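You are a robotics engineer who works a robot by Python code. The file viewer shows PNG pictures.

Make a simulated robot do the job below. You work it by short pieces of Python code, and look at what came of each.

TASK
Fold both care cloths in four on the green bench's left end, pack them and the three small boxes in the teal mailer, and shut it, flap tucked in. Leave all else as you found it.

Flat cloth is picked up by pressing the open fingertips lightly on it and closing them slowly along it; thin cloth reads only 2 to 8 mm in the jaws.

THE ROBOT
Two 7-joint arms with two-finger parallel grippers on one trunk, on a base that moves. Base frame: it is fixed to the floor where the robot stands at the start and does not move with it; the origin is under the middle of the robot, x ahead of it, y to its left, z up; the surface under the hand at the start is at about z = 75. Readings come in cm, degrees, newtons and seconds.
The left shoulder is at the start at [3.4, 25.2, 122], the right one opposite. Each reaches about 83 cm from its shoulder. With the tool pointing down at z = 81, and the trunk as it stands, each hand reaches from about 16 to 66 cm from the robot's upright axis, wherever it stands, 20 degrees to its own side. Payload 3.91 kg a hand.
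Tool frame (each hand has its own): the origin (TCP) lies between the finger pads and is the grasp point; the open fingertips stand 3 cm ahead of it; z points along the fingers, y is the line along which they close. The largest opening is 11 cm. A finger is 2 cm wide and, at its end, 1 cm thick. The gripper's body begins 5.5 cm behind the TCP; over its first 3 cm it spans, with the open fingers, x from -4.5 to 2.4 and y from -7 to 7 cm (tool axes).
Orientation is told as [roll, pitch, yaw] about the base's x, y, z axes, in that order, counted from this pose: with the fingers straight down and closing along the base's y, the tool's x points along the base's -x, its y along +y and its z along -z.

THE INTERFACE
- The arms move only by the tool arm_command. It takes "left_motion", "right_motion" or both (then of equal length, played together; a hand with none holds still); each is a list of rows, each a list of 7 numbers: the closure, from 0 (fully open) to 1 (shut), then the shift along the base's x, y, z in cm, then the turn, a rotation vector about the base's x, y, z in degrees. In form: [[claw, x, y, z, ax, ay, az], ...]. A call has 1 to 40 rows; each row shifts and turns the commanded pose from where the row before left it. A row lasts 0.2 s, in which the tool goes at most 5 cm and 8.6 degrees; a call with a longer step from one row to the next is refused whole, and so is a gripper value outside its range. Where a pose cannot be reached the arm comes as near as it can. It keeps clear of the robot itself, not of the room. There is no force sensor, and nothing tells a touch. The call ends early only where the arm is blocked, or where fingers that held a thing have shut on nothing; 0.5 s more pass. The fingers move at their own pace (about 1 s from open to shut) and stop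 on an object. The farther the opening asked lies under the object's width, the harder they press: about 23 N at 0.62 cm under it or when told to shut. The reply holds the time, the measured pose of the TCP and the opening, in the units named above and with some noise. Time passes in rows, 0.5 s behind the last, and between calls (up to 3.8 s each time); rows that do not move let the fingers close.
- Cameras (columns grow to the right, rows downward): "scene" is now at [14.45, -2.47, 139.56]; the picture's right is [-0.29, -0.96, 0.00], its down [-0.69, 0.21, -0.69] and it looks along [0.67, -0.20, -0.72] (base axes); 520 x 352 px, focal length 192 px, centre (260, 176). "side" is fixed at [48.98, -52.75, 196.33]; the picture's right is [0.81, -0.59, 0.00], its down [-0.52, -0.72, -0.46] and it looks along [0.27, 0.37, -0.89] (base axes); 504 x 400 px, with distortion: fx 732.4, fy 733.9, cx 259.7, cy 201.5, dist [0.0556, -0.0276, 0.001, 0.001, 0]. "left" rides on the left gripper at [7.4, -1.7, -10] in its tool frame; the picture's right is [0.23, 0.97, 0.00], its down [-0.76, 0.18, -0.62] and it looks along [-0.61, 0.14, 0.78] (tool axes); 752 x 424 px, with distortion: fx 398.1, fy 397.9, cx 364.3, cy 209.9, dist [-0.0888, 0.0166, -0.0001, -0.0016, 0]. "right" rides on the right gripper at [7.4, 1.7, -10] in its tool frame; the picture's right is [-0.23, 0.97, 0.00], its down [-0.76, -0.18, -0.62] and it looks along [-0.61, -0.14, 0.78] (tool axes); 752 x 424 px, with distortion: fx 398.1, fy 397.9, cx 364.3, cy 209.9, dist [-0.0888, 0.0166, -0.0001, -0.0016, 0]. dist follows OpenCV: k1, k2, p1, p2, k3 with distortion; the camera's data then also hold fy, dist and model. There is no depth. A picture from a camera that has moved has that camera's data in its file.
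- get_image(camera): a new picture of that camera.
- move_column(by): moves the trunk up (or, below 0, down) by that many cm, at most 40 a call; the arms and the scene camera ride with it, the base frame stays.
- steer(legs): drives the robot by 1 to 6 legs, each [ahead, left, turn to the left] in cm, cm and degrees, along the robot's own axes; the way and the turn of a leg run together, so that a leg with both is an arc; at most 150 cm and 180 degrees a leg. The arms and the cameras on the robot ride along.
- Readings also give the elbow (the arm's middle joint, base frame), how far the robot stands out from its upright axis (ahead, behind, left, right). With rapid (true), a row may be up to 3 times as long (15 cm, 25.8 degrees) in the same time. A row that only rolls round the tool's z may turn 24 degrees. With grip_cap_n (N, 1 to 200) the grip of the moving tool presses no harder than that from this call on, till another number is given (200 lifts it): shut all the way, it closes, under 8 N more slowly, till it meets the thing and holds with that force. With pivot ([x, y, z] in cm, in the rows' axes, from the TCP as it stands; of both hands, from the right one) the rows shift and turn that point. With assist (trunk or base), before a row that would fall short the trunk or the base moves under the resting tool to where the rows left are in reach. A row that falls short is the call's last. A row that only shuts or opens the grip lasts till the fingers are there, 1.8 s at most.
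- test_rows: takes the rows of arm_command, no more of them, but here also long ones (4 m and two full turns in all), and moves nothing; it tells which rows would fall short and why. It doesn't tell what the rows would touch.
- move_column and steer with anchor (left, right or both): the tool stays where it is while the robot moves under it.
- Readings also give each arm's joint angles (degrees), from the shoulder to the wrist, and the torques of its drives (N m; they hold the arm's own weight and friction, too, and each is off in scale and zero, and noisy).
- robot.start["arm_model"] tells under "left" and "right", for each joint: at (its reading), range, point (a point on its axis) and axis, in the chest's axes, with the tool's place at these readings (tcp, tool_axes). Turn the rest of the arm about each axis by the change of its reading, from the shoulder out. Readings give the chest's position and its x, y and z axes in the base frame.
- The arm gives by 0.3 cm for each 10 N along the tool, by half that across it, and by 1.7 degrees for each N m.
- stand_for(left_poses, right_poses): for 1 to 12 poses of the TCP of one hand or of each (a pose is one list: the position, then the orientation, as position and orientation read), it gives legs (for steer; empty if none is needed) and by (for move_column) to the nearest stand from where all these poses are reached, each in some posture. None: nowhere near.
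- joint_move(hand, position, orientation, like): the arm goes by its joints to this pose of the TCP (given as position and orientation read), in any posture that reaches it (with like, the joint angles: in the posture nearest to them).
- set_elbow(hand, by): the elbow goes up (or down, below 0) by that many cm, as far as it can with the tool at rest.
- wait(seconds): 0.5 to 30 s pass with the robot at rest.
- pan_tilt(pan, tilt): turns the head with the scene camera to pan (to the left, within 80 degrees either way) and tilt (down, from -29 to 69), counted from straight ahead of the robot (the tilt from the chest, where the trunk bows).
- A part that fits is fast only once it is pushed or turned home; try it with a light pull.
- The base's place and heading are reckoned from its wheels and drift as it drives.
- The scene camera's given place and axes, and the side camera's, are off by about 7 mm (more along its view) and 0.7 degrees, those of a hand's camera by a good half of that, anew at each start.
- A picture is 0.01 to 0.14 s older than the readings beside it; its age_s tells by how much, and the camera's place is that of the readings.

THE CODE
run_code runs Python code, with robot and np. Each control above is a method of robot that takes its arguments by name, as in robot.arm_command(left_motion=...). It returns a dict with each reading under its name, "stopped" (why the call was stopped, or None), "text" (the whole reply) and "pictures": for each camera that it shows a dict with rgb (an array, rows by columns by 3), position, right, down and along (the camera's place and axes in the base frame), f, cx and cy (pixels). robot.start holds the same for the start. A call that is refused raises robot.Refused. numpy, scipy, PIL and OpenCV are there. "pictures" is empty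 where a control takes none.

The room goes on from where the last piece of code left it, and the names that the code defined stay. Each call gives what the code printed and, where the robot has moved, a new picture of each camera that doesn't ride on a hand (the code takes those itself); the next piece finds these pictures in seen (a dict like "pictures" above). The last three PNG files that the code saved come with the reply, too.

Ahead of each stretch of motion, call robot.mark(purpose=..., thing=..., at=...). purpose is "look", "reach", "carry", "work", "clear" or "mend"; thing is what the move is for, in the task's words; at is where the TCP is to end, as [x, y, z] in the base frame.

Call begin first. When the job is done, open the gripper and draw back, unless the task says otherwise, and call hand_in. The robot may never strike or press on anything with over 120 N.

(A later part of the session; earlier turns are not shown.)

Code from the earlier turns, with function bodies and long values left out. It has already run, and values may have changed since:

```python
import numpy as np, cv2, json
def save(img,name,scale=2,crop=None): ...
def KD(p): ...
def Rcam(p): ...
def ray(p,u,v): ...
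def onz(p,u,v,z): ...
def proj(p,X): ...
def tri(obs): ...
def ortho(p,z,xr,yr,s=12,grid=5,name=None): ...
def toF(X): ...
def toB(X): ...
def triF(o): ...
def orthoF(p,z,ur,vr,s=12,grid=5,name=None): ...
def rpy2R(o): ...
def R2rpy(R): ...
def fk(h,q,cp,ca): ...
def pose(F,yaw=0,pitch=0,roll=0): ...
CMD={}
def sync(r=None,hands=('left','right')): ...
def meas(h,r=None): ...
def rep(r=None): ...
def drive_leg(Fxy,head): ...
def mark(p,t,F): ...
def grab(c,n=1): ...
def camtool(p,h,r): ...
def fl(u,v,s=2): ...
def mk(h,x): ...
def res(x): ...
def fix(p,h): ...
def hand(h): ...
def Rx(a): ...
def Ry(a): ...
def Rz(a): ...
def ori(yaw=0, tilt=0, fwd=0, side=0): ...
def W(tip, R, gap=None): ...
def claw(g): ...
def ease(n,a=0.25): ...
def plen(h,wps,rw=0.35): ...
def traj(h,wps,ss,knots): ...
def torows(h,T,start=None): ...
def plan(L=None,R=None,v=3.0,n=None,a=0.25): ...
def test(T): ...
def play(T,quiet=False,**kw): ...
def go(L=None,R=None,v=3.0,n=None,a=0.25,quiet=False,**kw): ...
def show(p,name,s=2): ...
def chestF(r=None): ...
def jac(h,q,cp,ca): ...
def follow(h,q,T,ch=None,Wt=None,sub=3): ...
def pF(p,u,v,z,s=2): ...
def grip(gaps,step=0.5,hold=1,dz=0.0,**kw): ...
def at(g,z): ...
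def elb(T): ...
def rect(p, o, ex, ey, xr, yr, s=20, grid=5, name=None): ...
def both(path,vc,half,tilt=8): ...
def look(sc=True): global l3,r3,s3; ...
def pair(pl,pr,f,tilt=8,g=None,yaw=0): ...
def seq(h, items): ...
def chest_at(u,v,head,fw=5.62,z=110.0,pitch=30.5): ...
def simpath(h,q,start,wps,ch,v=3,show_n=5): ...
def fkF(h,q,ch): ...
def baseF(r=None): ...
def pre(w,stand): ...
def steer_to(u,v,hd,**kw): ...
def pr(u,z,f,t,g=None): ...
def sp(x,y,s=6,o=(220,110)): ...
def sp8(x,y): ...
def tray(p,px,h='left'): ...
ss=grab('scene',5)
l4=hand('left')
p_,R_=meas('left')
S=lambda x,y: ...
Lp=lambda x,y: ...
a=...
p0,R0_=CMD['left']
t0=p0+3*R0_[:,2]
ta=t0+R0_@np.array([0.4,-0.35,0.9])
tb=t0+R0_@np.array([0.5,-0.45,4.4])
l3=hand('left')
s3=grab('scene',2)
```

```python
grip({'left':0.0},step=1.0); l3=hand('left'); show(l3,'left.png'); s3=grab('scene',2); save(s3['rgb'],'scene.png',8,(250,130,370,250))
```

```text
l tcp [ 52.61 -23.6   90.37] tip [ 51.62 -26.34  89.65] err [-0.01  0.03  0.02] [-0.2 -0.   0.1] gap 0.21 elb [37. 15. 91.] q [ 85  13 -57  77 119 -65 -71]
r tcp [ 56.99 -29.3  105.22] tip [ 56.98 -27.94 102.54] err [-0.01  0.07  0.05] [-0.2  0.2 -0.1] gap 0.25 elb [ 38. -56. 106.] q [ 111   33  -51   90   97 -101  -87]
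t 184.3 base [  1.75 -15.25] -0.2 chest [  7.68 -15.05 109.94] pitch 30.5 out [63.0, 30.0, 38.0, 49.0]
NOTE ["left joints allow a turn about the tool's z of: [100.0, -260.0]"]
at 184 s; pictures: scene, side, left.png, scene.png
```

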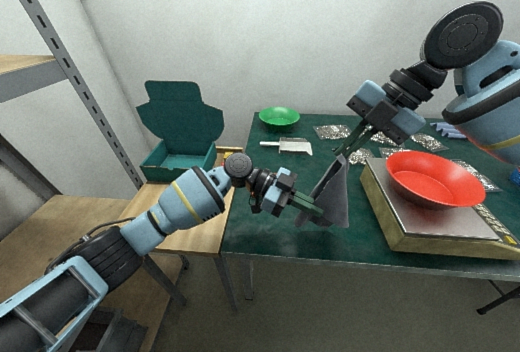

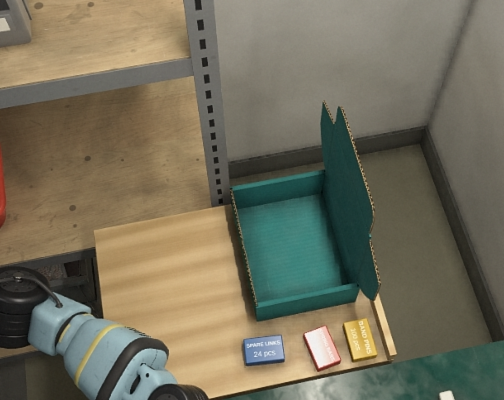

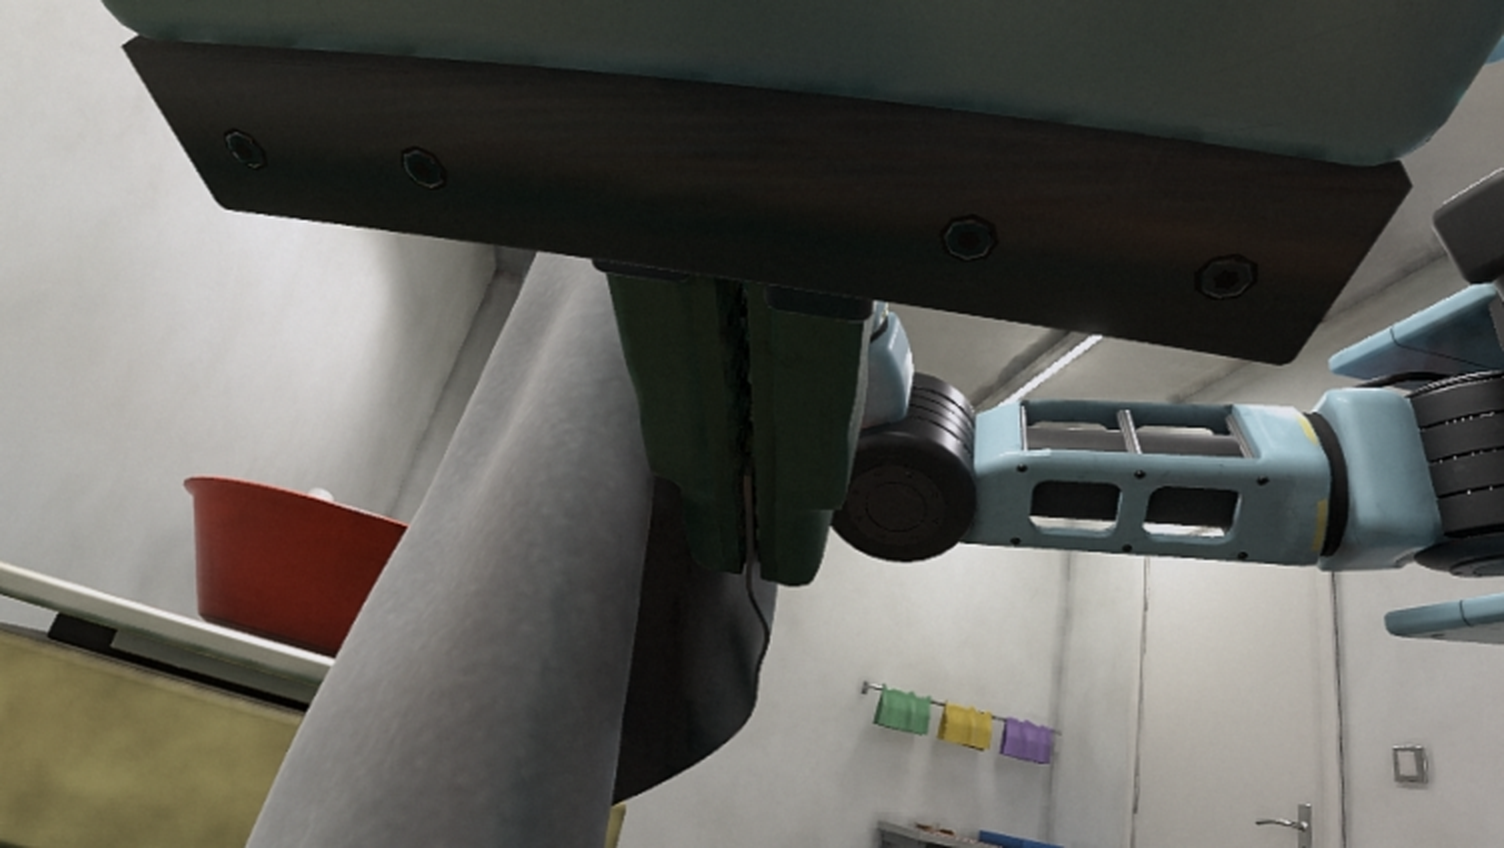

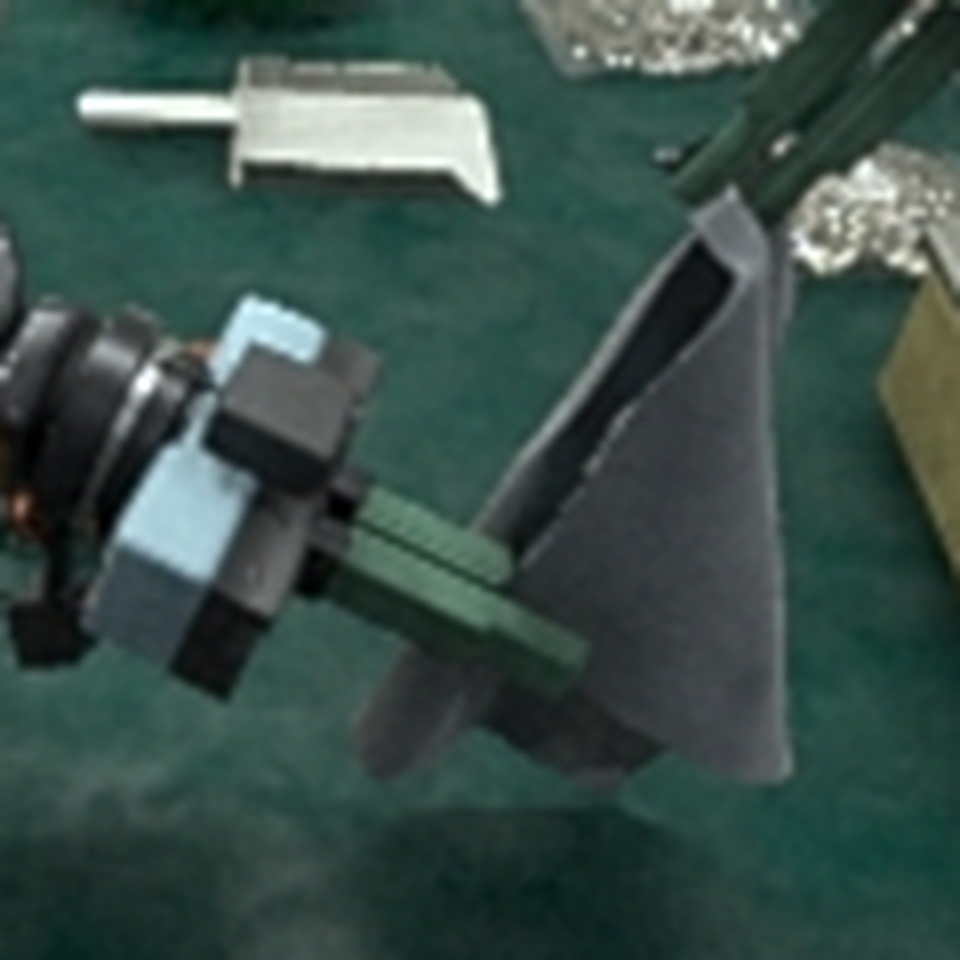

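```python
Lw=[W([55,-18,95],ori(-102,48,8),0),W([62.5,-8.4,100],ori(-90,12,20),0)]
Rw=[W([59.5,-27,102.5],ori(118,10,8,10),0),W([62.9,-25.4,100.2],ori(90,12,20),0)]
T=plan(Lw,Rw,v=2.6); test(T); elb(T)
print([round(float(np.linalg.norm((a[0]+3*a[1][:,2])-(b[0]+3*b[1][:,2]))),1) for a,b in zip(T['left'],T['right'])])
```

```text
test 13 rows: every row is in reach
l 0 elb [37. 16. 92.] wr [59. -6. 96.] q [ 86.  14. -58.  78. 118. -65. -69.] e 0.0
l 2 elb [38. 19. 95.] wr [ 58.  -4. 101.] q [ 92.  20. -60.  85. 112. -64. -60.] e 0.0
l 4 elb [ 39.  22. 100.] wr [ 57.  -2. 108.] q [101.  25. -64.  91. 105. -66. -49.] e 0.0
l 6 elb [ 40.  23. 104.] wr [ 56.  -2. 113.] q [109.  28. -67.  95.  98. -70. -40.] e 0.0
l 8 elb [ 40.  23. 108.] wr [ 55.  -2. 117.] q [117.  28. -71.  95.  91. -77. -32.] e 0.0
l 10 elb [ 40.  23. 111.] wr [ 55.  -3. 119.] q [123.  27. -75.  93.  85. -83. -28.] e 0.0
l 12 elb [ 40.  22. 112.] wr [ 55.  -4. 120.] q [125.  26. -77.  91.  82. -85. -27.] e 0.0
r 0 elb [ 39. -56. 106.] wr [ 57. -38. 122.] q [ 111.   33.  -52.   90.   97. -101.  -86.] e 0.0
r 2 elb [ 39. -56. 107.] wr [ 57. -37. 123.] q [ 113.   31.  -53.   89.   95. -101.  -78.] e 0.0
r 4 elb [ 40. -54. 108.] wr [ 58. -35. 123.] q [ 115.   29.  -56.   86.   92. -103.  -68.] e 0.0
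r 6 elb [ 40. -54. 108.] wr [ 58. -34. 123.] q [ 116.   28.  -57.   86.   88. -101.  -58.] e 0.0
r 8 elb [ 40. -54. 108.] wr [ 57. -32. 122.] q [116.  28. -59.  89.  83. -98. -47.] e 0.0
r 10 elb [ 40. -54. 107.] wr [ 56. -31. 121.] q [115.  28. -61.  92.  77. -96. -37.] e 0.0
r 12 elb [ 40. -53. 107.] wr [ 56. -30. 120.] q [115.  27. -62.  92.  74. -95. -33.] e 0.0
[13.8, 13.3, 12.7, 12.4, 12.4, 12.6, 13.0, 13.5, 14.2, 15.1, 16.0, 16.7, 17.0]
at 184 s; pictures: scene, side
```

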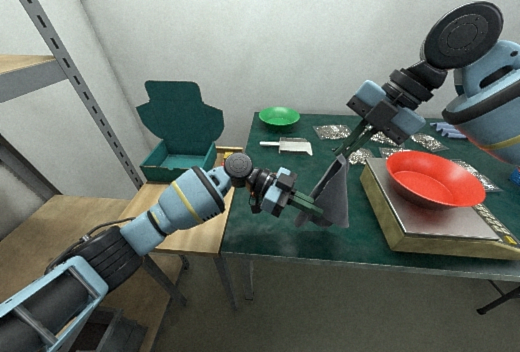

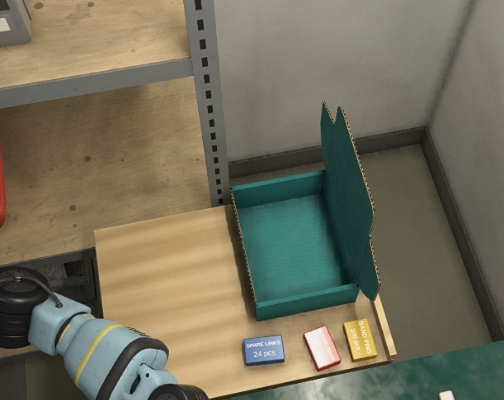

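```python
Lw[1]=W([62.5,-8.6,100],ori(-90,12,20),0); Rw[1]=W([62.9,-25.2,100.2],ori(90,12,20),0)
mark('mend','grey care cloth',Lw[1][0])
go(Lw,Rw,v=2.6); look(False); s3=grab('scene',2); save(s3['rgb'],'scene.png',6,(210,100,370,260))
```

```text
l tcp [ 61.55  -7.97 102.72] tip [62.55 -8.6  99.96] err [ 0.06  0.01 -0.04] [-0.   0.  -0.2] gap 0.21 elb [ 41.  22. 112.] q [126  26 -78  91  82 -85 -27]
r tcp [ 61.88 -25.72 103.04] tip [ 62.87 -25.09 100.28] err [-0.02  0.1   0.08] [0.1 0.1 0.2] gap 0.25 elb [ 40. -53. 107.] q [115  27 -62  92  74 -95 -33]
t 187.5 base [  1.74 -15.25] -0.2 chest [  7.67 -15.03 109.95] pitch 30.5 out [63.0, 30.0, 44.0, 46.0]
NOTE ["left joints allow a turn about the tool's z of: [140.0, -200.0]", "right joints allow a turn about the tool's z of: [210.0, -140.0]"]
at 189 s; pictures: scene, side, left.png, right.png, scene.png
```

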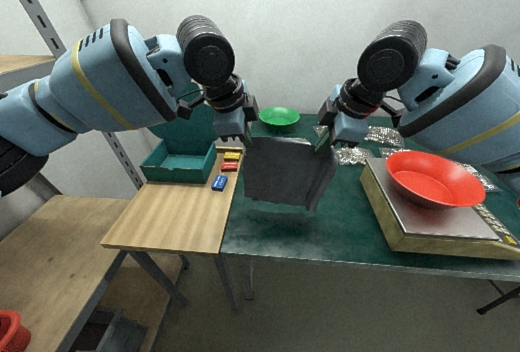

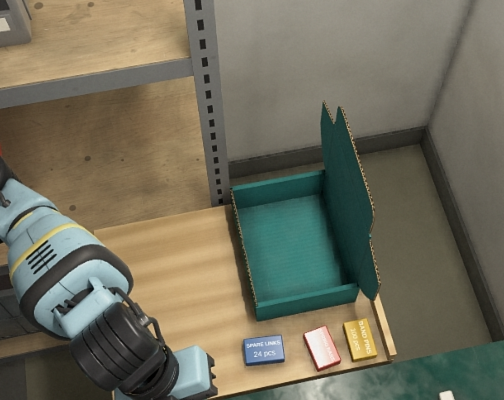

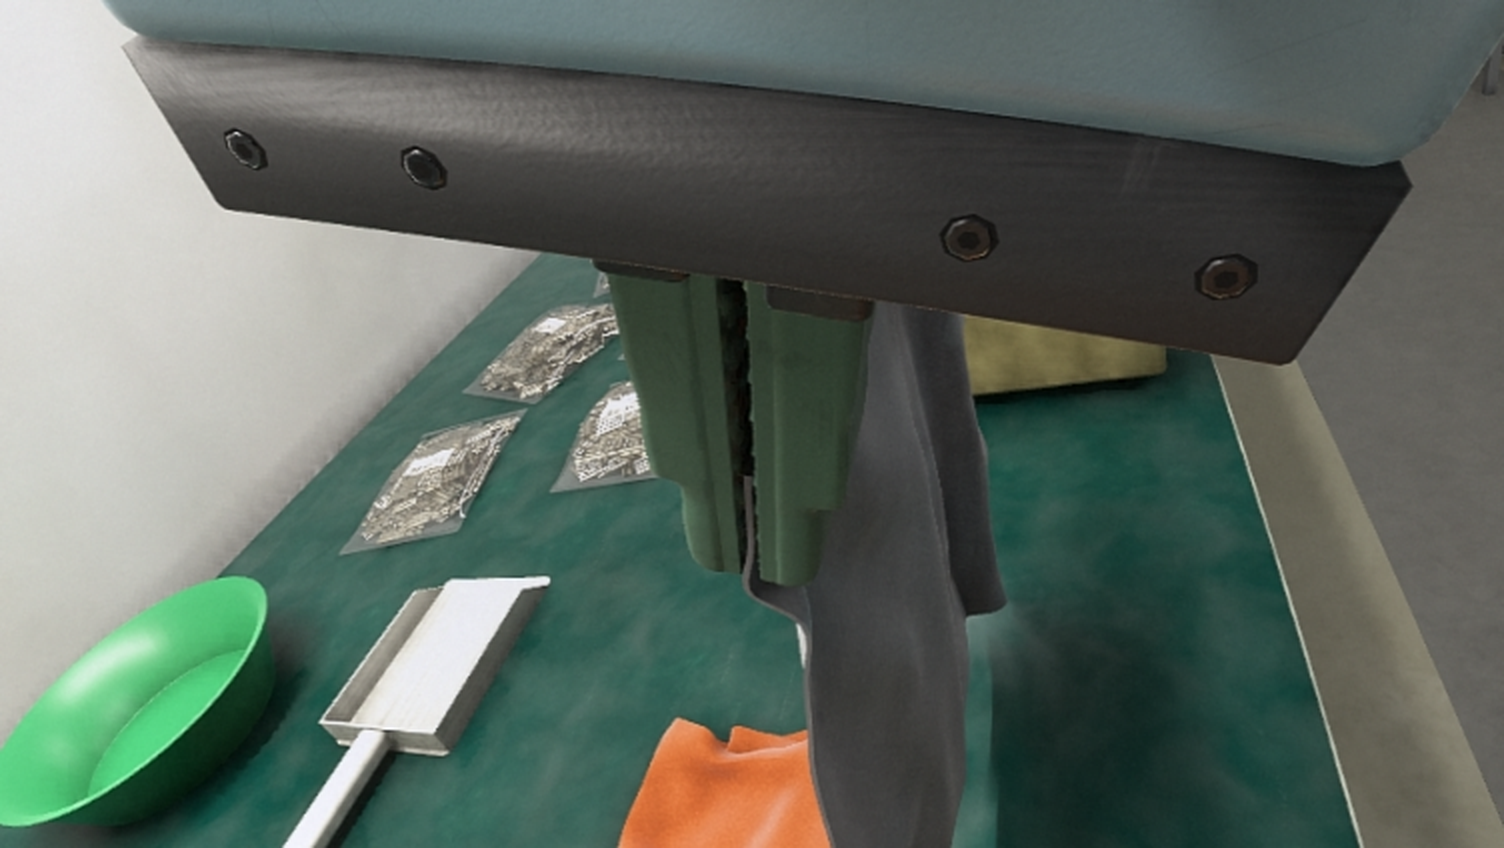

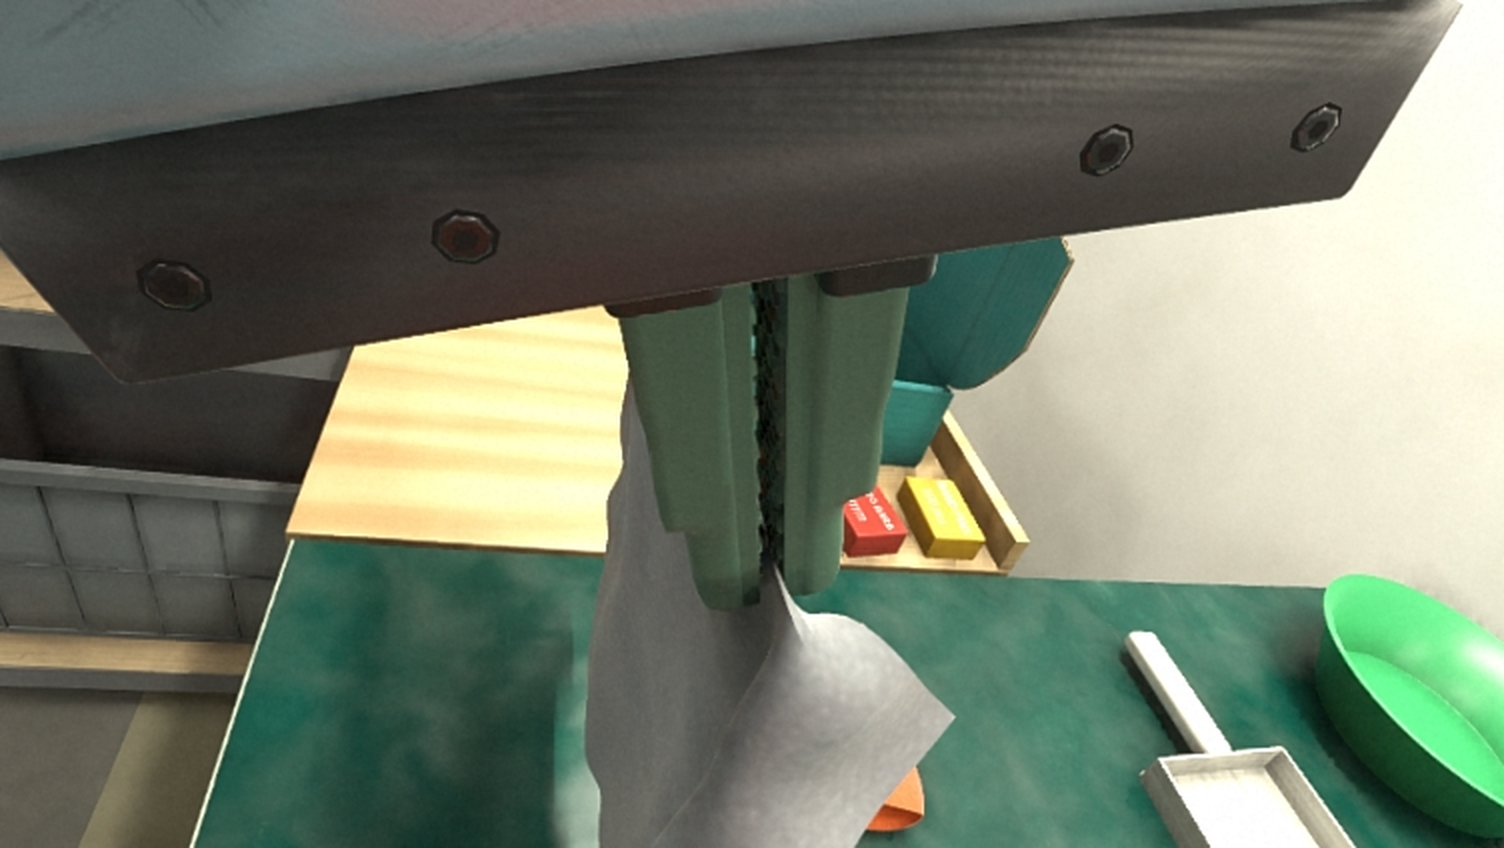

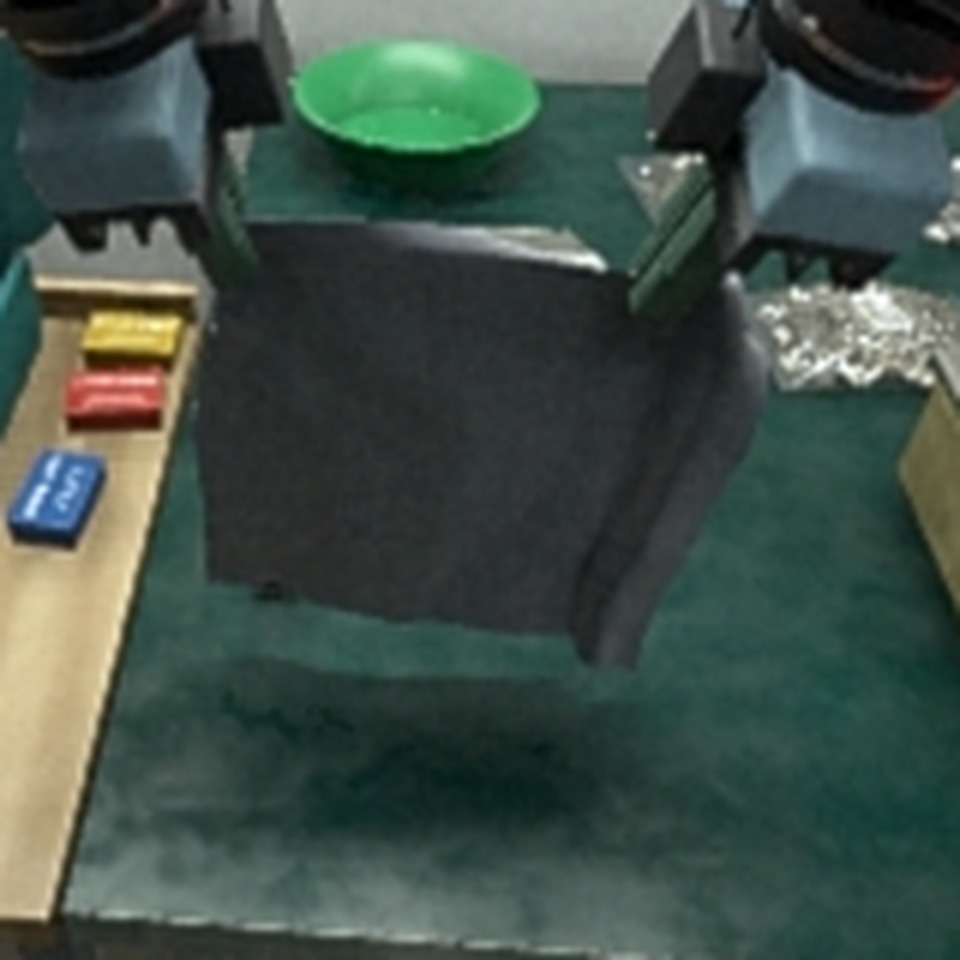

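```python
ss=grab('scene',4); l3=hand('left'); r3=hand('right')
save(np.clip((ss['rgb'][100:260,210:370].astype(float)-10)*1.7,0,255).astype(np.uint8),'scene.png',6); show(l3,'left.png')
for h,px in(('left',(236,291)),('right',(640,312))):
    p_,R_=meas(h); X=p_+R_@np.array([0,0,3])+np.array([-1,0,0]); print(h,proj(ss,toB(X)).round(1),np.round(sp(*px,6,(210,100)),1))
def onu(p,x,y,u):
    o,d=ray(p,x,y); o=toF(o); d=toF(d); return o+d*(u-o[0])/d[0]
for nm,px in [('BL',(208,582)),('mid',(420,620)),('r1',(570,632)),('r2',(590,665)),('D',(636,668)),('top',(430,228))]:
    x,y=sp(*px,6,(210,100)); print(nm,[onu(ss,x+0.3,y+4.5,u).round(1) for u in(60.5,62.5)])
```

```text
left [[249.4 151.1]] [248.9 148.1]
right [[320.  152.6]] [316.2 151.6]
BL [array([60.5, -6.7, 82.9]), array([62.5, -6.2, 80.5])]
mid [array([ 60.5, -17.1,  81. ]), array([ 62.5, -17.3,  78.6])]
r1 [array([ 60.5, -24.5,  80.9]), array([ 62.5, -25.1,  78.4])]
r2 [array([ 60.5, -25.9,  78.4]), array([ 62.5, -26.5,  75.7])]
D [array([ 60.5, -28.2,  78.4]), array([ 62.5, -29. ,  75.8])]
top [array([ 60.5, -16. , 103.5]), array([ 62.5, -16. , 102.3])]
at 189 s; pictures: scene.png, left.png
```

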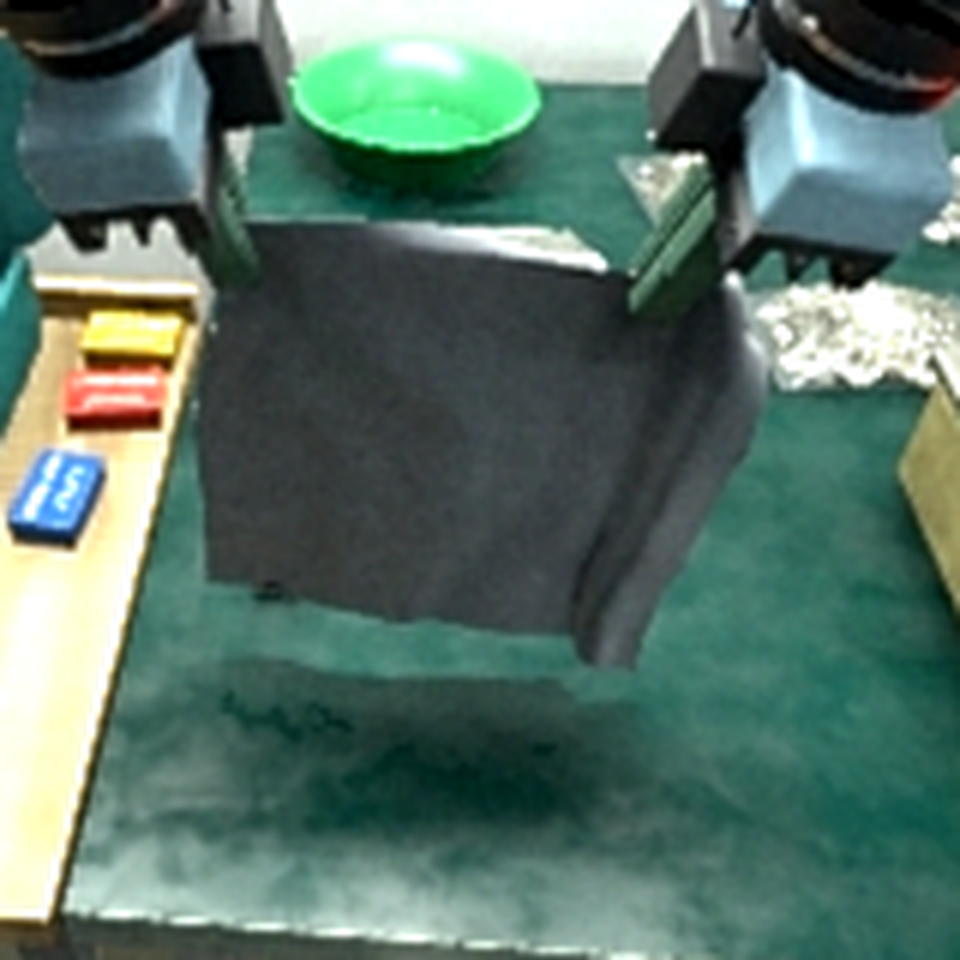

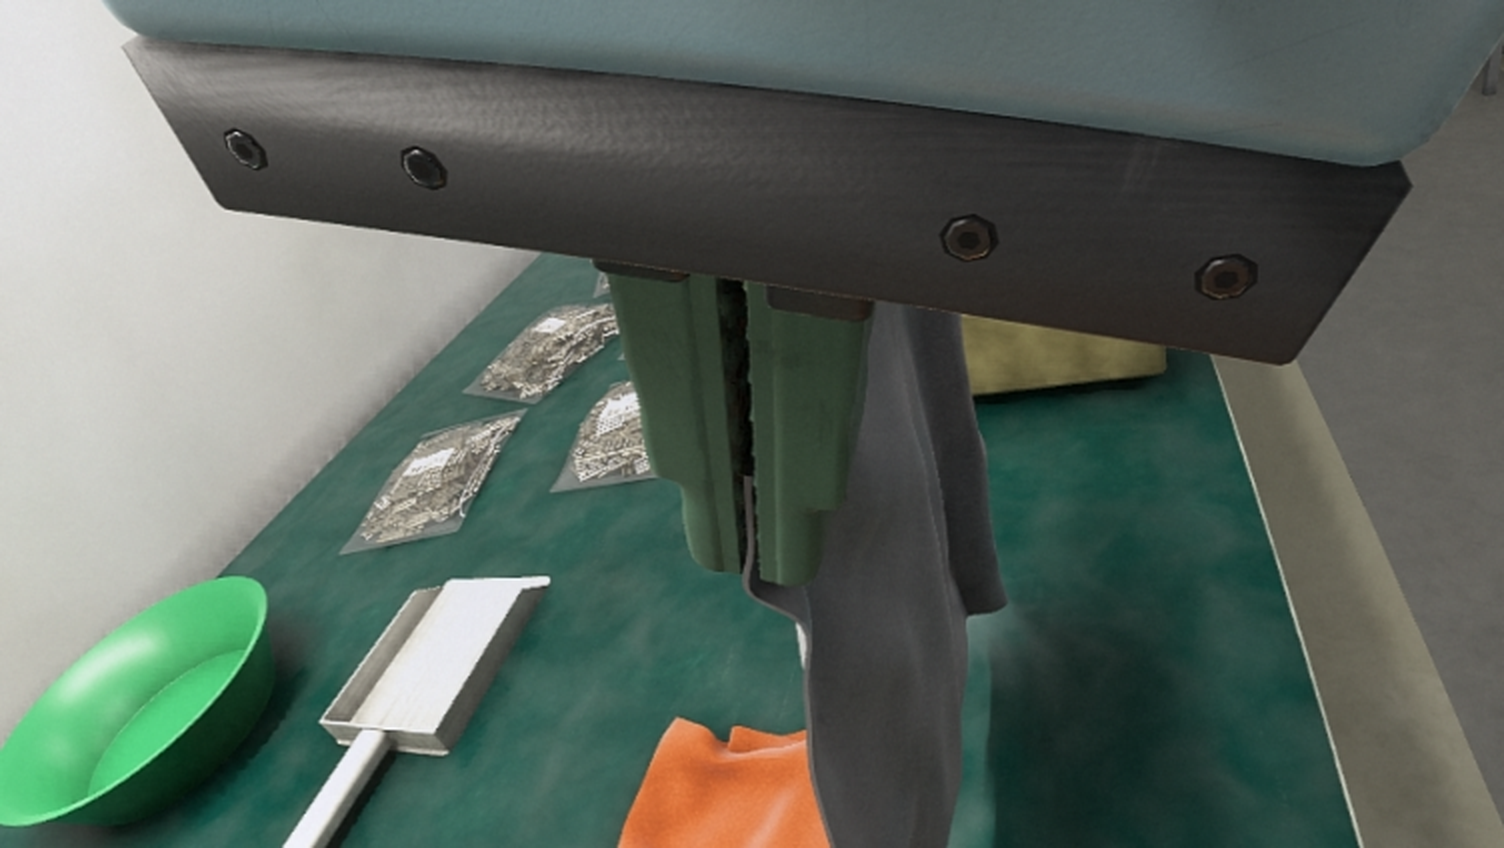

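```python
def both2(path,vl=-8.5,vr=-25.3,tilt=10,off=(0.4,0,0.8)):
    return [W([u,vl,z],ori(-90,tilt,f),0) for u,z,f in path],[W(np.array([u,vr,z])+off,ori(90,tilt,f),0) for u,z,f in path]
Lw,Rw=both2([(64.0,98.3,20),(60.5,95.6,20),(55.0,90.3,18),(49.8,85.2,12),(47.3,83.4,6)])
T=plan(Lw,Rw,v=2.4); test(T); elb({'left':T['left']})
mark('work','grey care cloth',Lw[-1][0])
play(T); look(False); s3=grab('scene',2); save(s3['rgb'],'scene.png',6,(210,140,370,280))
```

```text
test 13 rows: every row is in reach
l 0 elb [ 41.  22. 112.] wr [ 56.  -4. 120.] q [125.  25. -78.  89.  81. -85. -28.] e 0.0
l 2 elb [ 41.  22. 111.] wr [ 56.  -5. 118.] q [124.  25. -80.  90.  79. -84. -26.] e 0.0
l 4 elb [ 40.  23. 110.] wr [ 52.  -5. 115.] q [121.  29. -81. 101.  77. -83. -19.] e 0.0
l 6 elb [ 40.  25. 108.] wr [ 49.  -5. 112.] q [119.  31. -83. 108.  75. -82. -14.] e 0.0
l 8 elb [ 39.  25. 107.] wr [ 47.  -5. 109.] q [115.  32. -85. 113.  74. -82. -10.] e 0.0
l 10 elb [ 39.  25. 105.] wr [ 45.  -5. 106.] q [112.  32. -86. 116.  75. -82.  -7.] e 0.0
l 12 elb [ 39.  26. 104.] wr [ 45.  -5. 105.] q [111.  33. -86. 117.  77. -82.  -7.] e 0.0
l tcp [46.97 -7.95 86.31] tip [47.29 -8.48 83.37] err [-0.03  0.03 -0.03] [-0.1 -0.2  0.1] gap 0.21 elb [ 39.  25. 104.] q [110  33 -85 117  76 -82  -7]
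r tcp [ 47.42 -25.73  87.2 ] tip [ 47.72 -25.21  84.26] err [0.03 0.09 0.06] [ 0.1  0.3 -0. ] gap 0.25 elb [ 36. -58.  99.] q [ 97  36 -69 118  73 -94 -14]
t 192.1 base [  1.74 -15.25] -0.2 chest [  7.64 -15.09 110.09] pitch 30.4 out [50.0, 30.0, 47.0, 50.0]
NOTE ["left joints allow a turn about the tool's z of: [160.0, -190.0]", "right joints allow a turn about the tool's z of: [190.0, -160.0]"]
at 192 s; pictures: scene, side, left.png, right.png, scene.png
```

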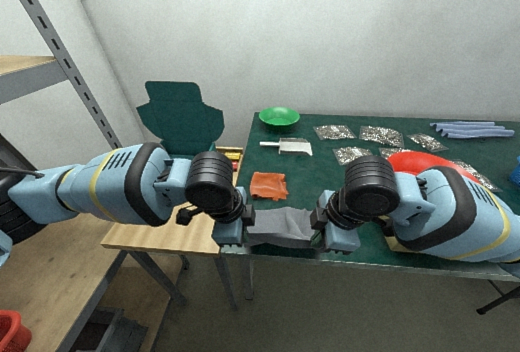

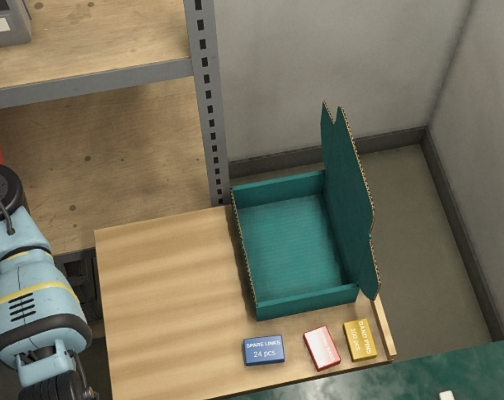

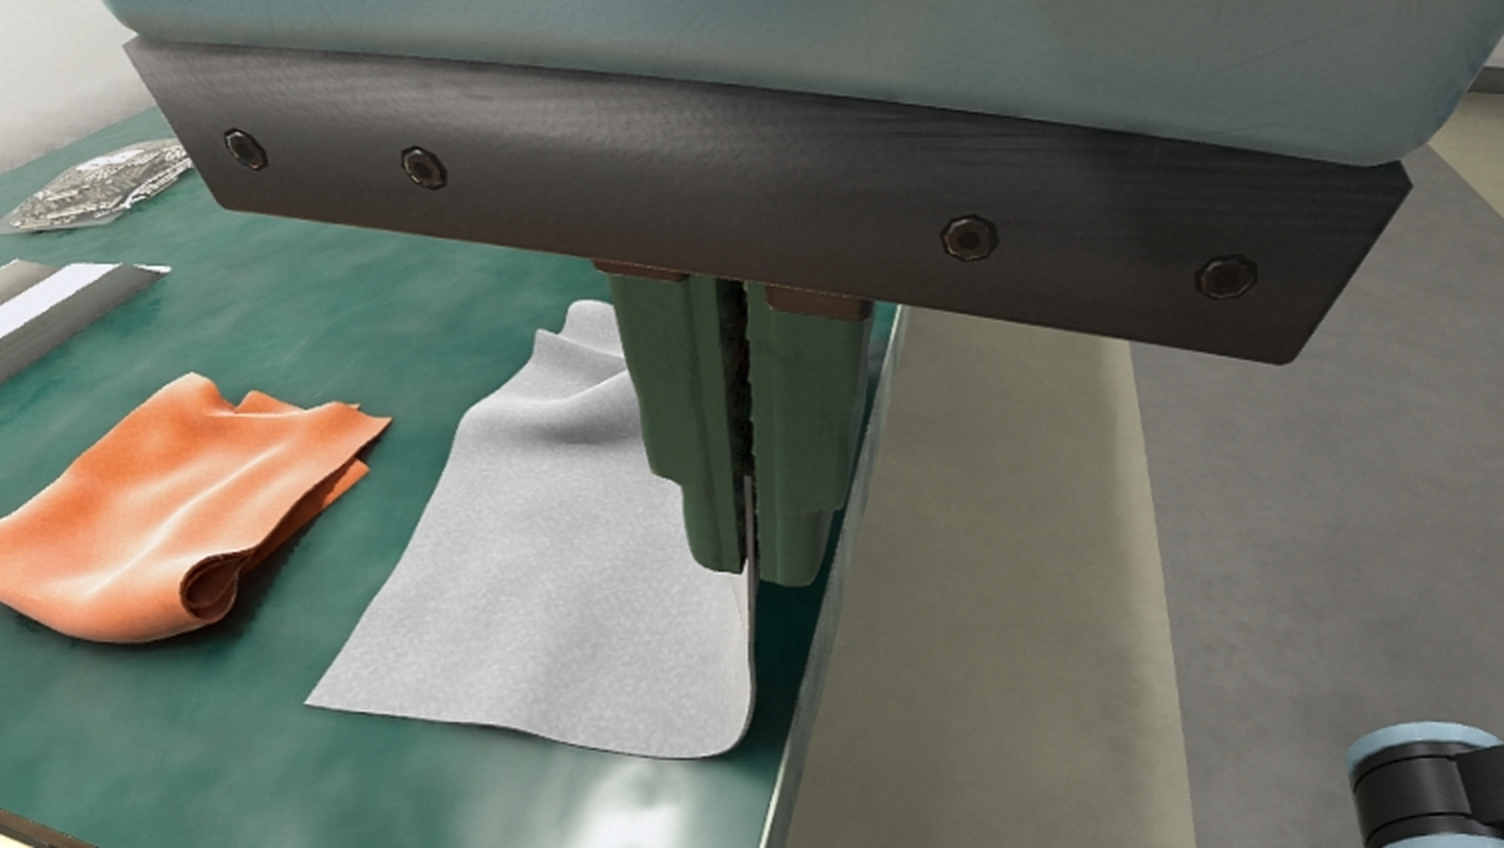

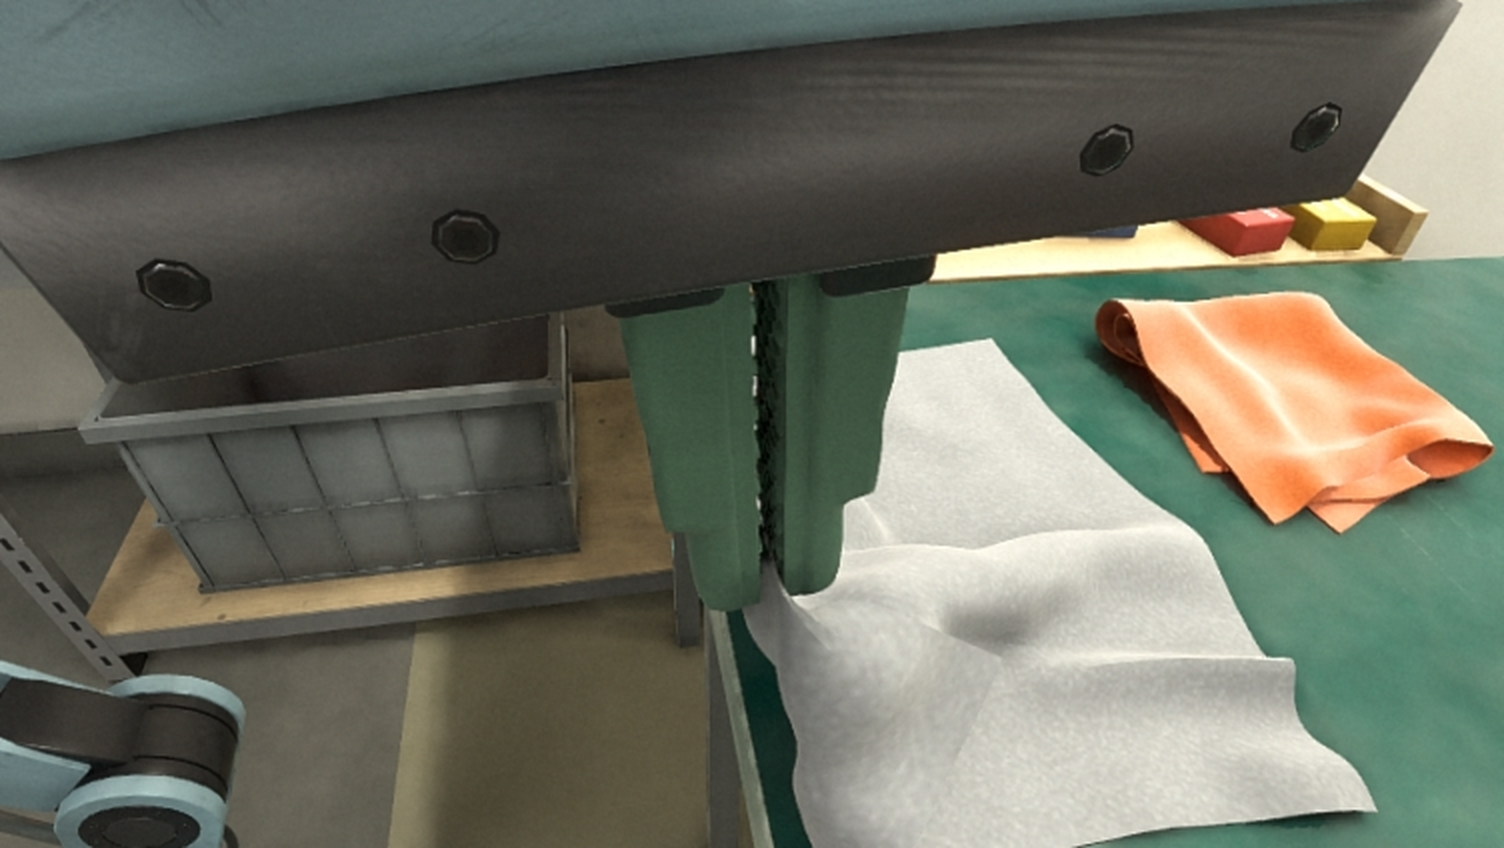

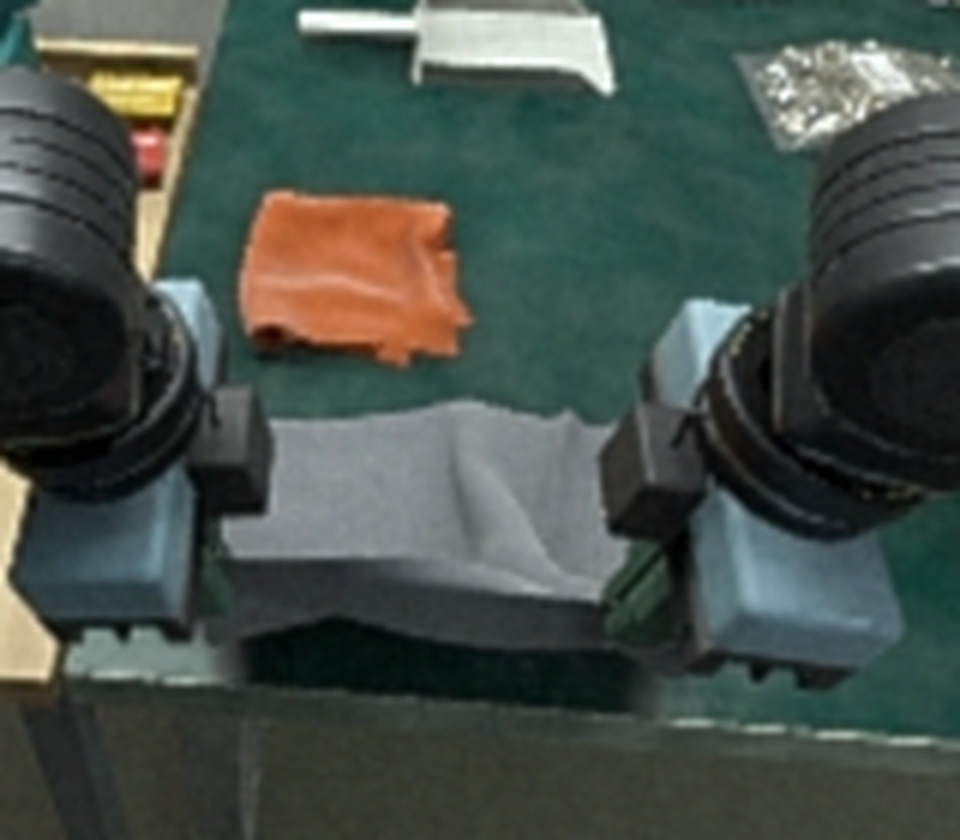

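```python
print('C left',pF(l3,305,704,75.0).round(2),'by right',pF(r3,992,340,75.4).round(2))
print('D right',pF(r3,1376,811,75.45).round(2),'r edge',pF(r3,1080,846,75.45).round(2),'far edge',pF(r3,1298,725,75.45).round(2),pF(r3,1250,630,75.45).round(2),pF(r3,1100,450,75.45).round(2))
print('l edge',pF(l3,500,725,75.2).round(2),pF(l3,650,758,75.0).round(2))
print('ridge',triF([(l3,*fl(470,408)),(r3,*fl(1185,521))]),triF([(l3,*fl(538,330)),(r3,*fl(1294,659))]))
orthoF(r3,75.5,(45,85),(-36,-2),s=22,name='o.png')
```

```text
C left [61.79 -6.69 75.  ] by right [62.93 -7.18 75.4 ]
D right [ 64.1  -29.84  75.45] r edge [ 55.59 -28.7   75.45] far edge [ 63.67 -27.11  75.45] [ 64.41 -23.86  75.45] [ 63.97 -15.09  75.45]
l edge [55.37 -7.3  75.2 ] [50.95 -7.34 75.  ]
ridge (array([ 63.76, -19.89,  75.95]), [0.62, 0.62]) (array([ 63.51, -25.65,  76.06]), [0.73, 0.73])
at 192 s; pictures: o.png
```

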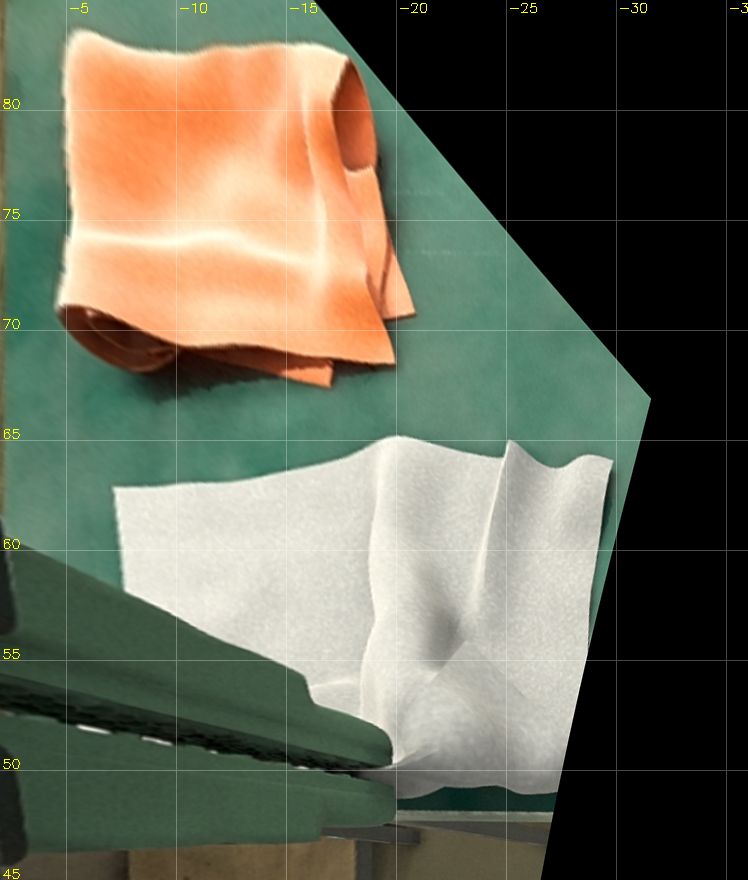

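```python
Lw=[W([50.5,-8.6,84.2],ori(-90,9,-3),0),W([55,-8.7,82.3],ori(-89,8,-10),0),W([58,-8.8,79.2],ori(-88,7,-15),0),W([59.2,-8.9,76.0],ori(-87,6,-17),0)]
Rw=[W([51.8,-25.2,85.2],ori(90,9,-3),0),W([57,-25.1,83.2],ori(91,8,-10),0),W([60.5,-25.0,80.1],ori(92,7,-13),0),W([61.9,-25.0,77.0],ori(93,6,-15),0)]
T=plan(Lw,Rw,v=2.4); test(T)
mark('work','grey care cloth',Lw[-1][0])
play(T); look(False); s3=grab('scene',2); save(s3['rgb'],'scene.png',6,(210,140,370,280))
```

```text
test 10 rows: every row is in reach
l tcp [60.08 -8.51 78.81] tip [59.21 -8.82 75.96] err [ 0.02  0.08 -0.05] [-0.1  0.3 -0.1] gap 0.21 elb [ 42.  13. 101.] q [106  10 -85  54  93 -92 -43]
r tcp [ 62.66 -25.22  79.89] tip [ 61.86 -24.89  77.02] err [-0.03  0.1   0.01] [ 0.1  0.2 -0.1] gap 0.25 elb [ 41. -43. 100.] q [103  10 -73  49  82 -98 -55]
t 194.7 base [  1.74 -15.25] -0.2 chest [  7.68 -15.06 109.99] pitch 30.5 out [72.0, 30.0, 35.0, 36.0]
NOTE ["left joints allow a turn about the tool's z of: [130.0, -210.0]", "right joints allow a turn about the tool's z of: [230.0, -110.0]"]
at 195 s; pictures: scene, side, left.png, right.png, scene.png
```

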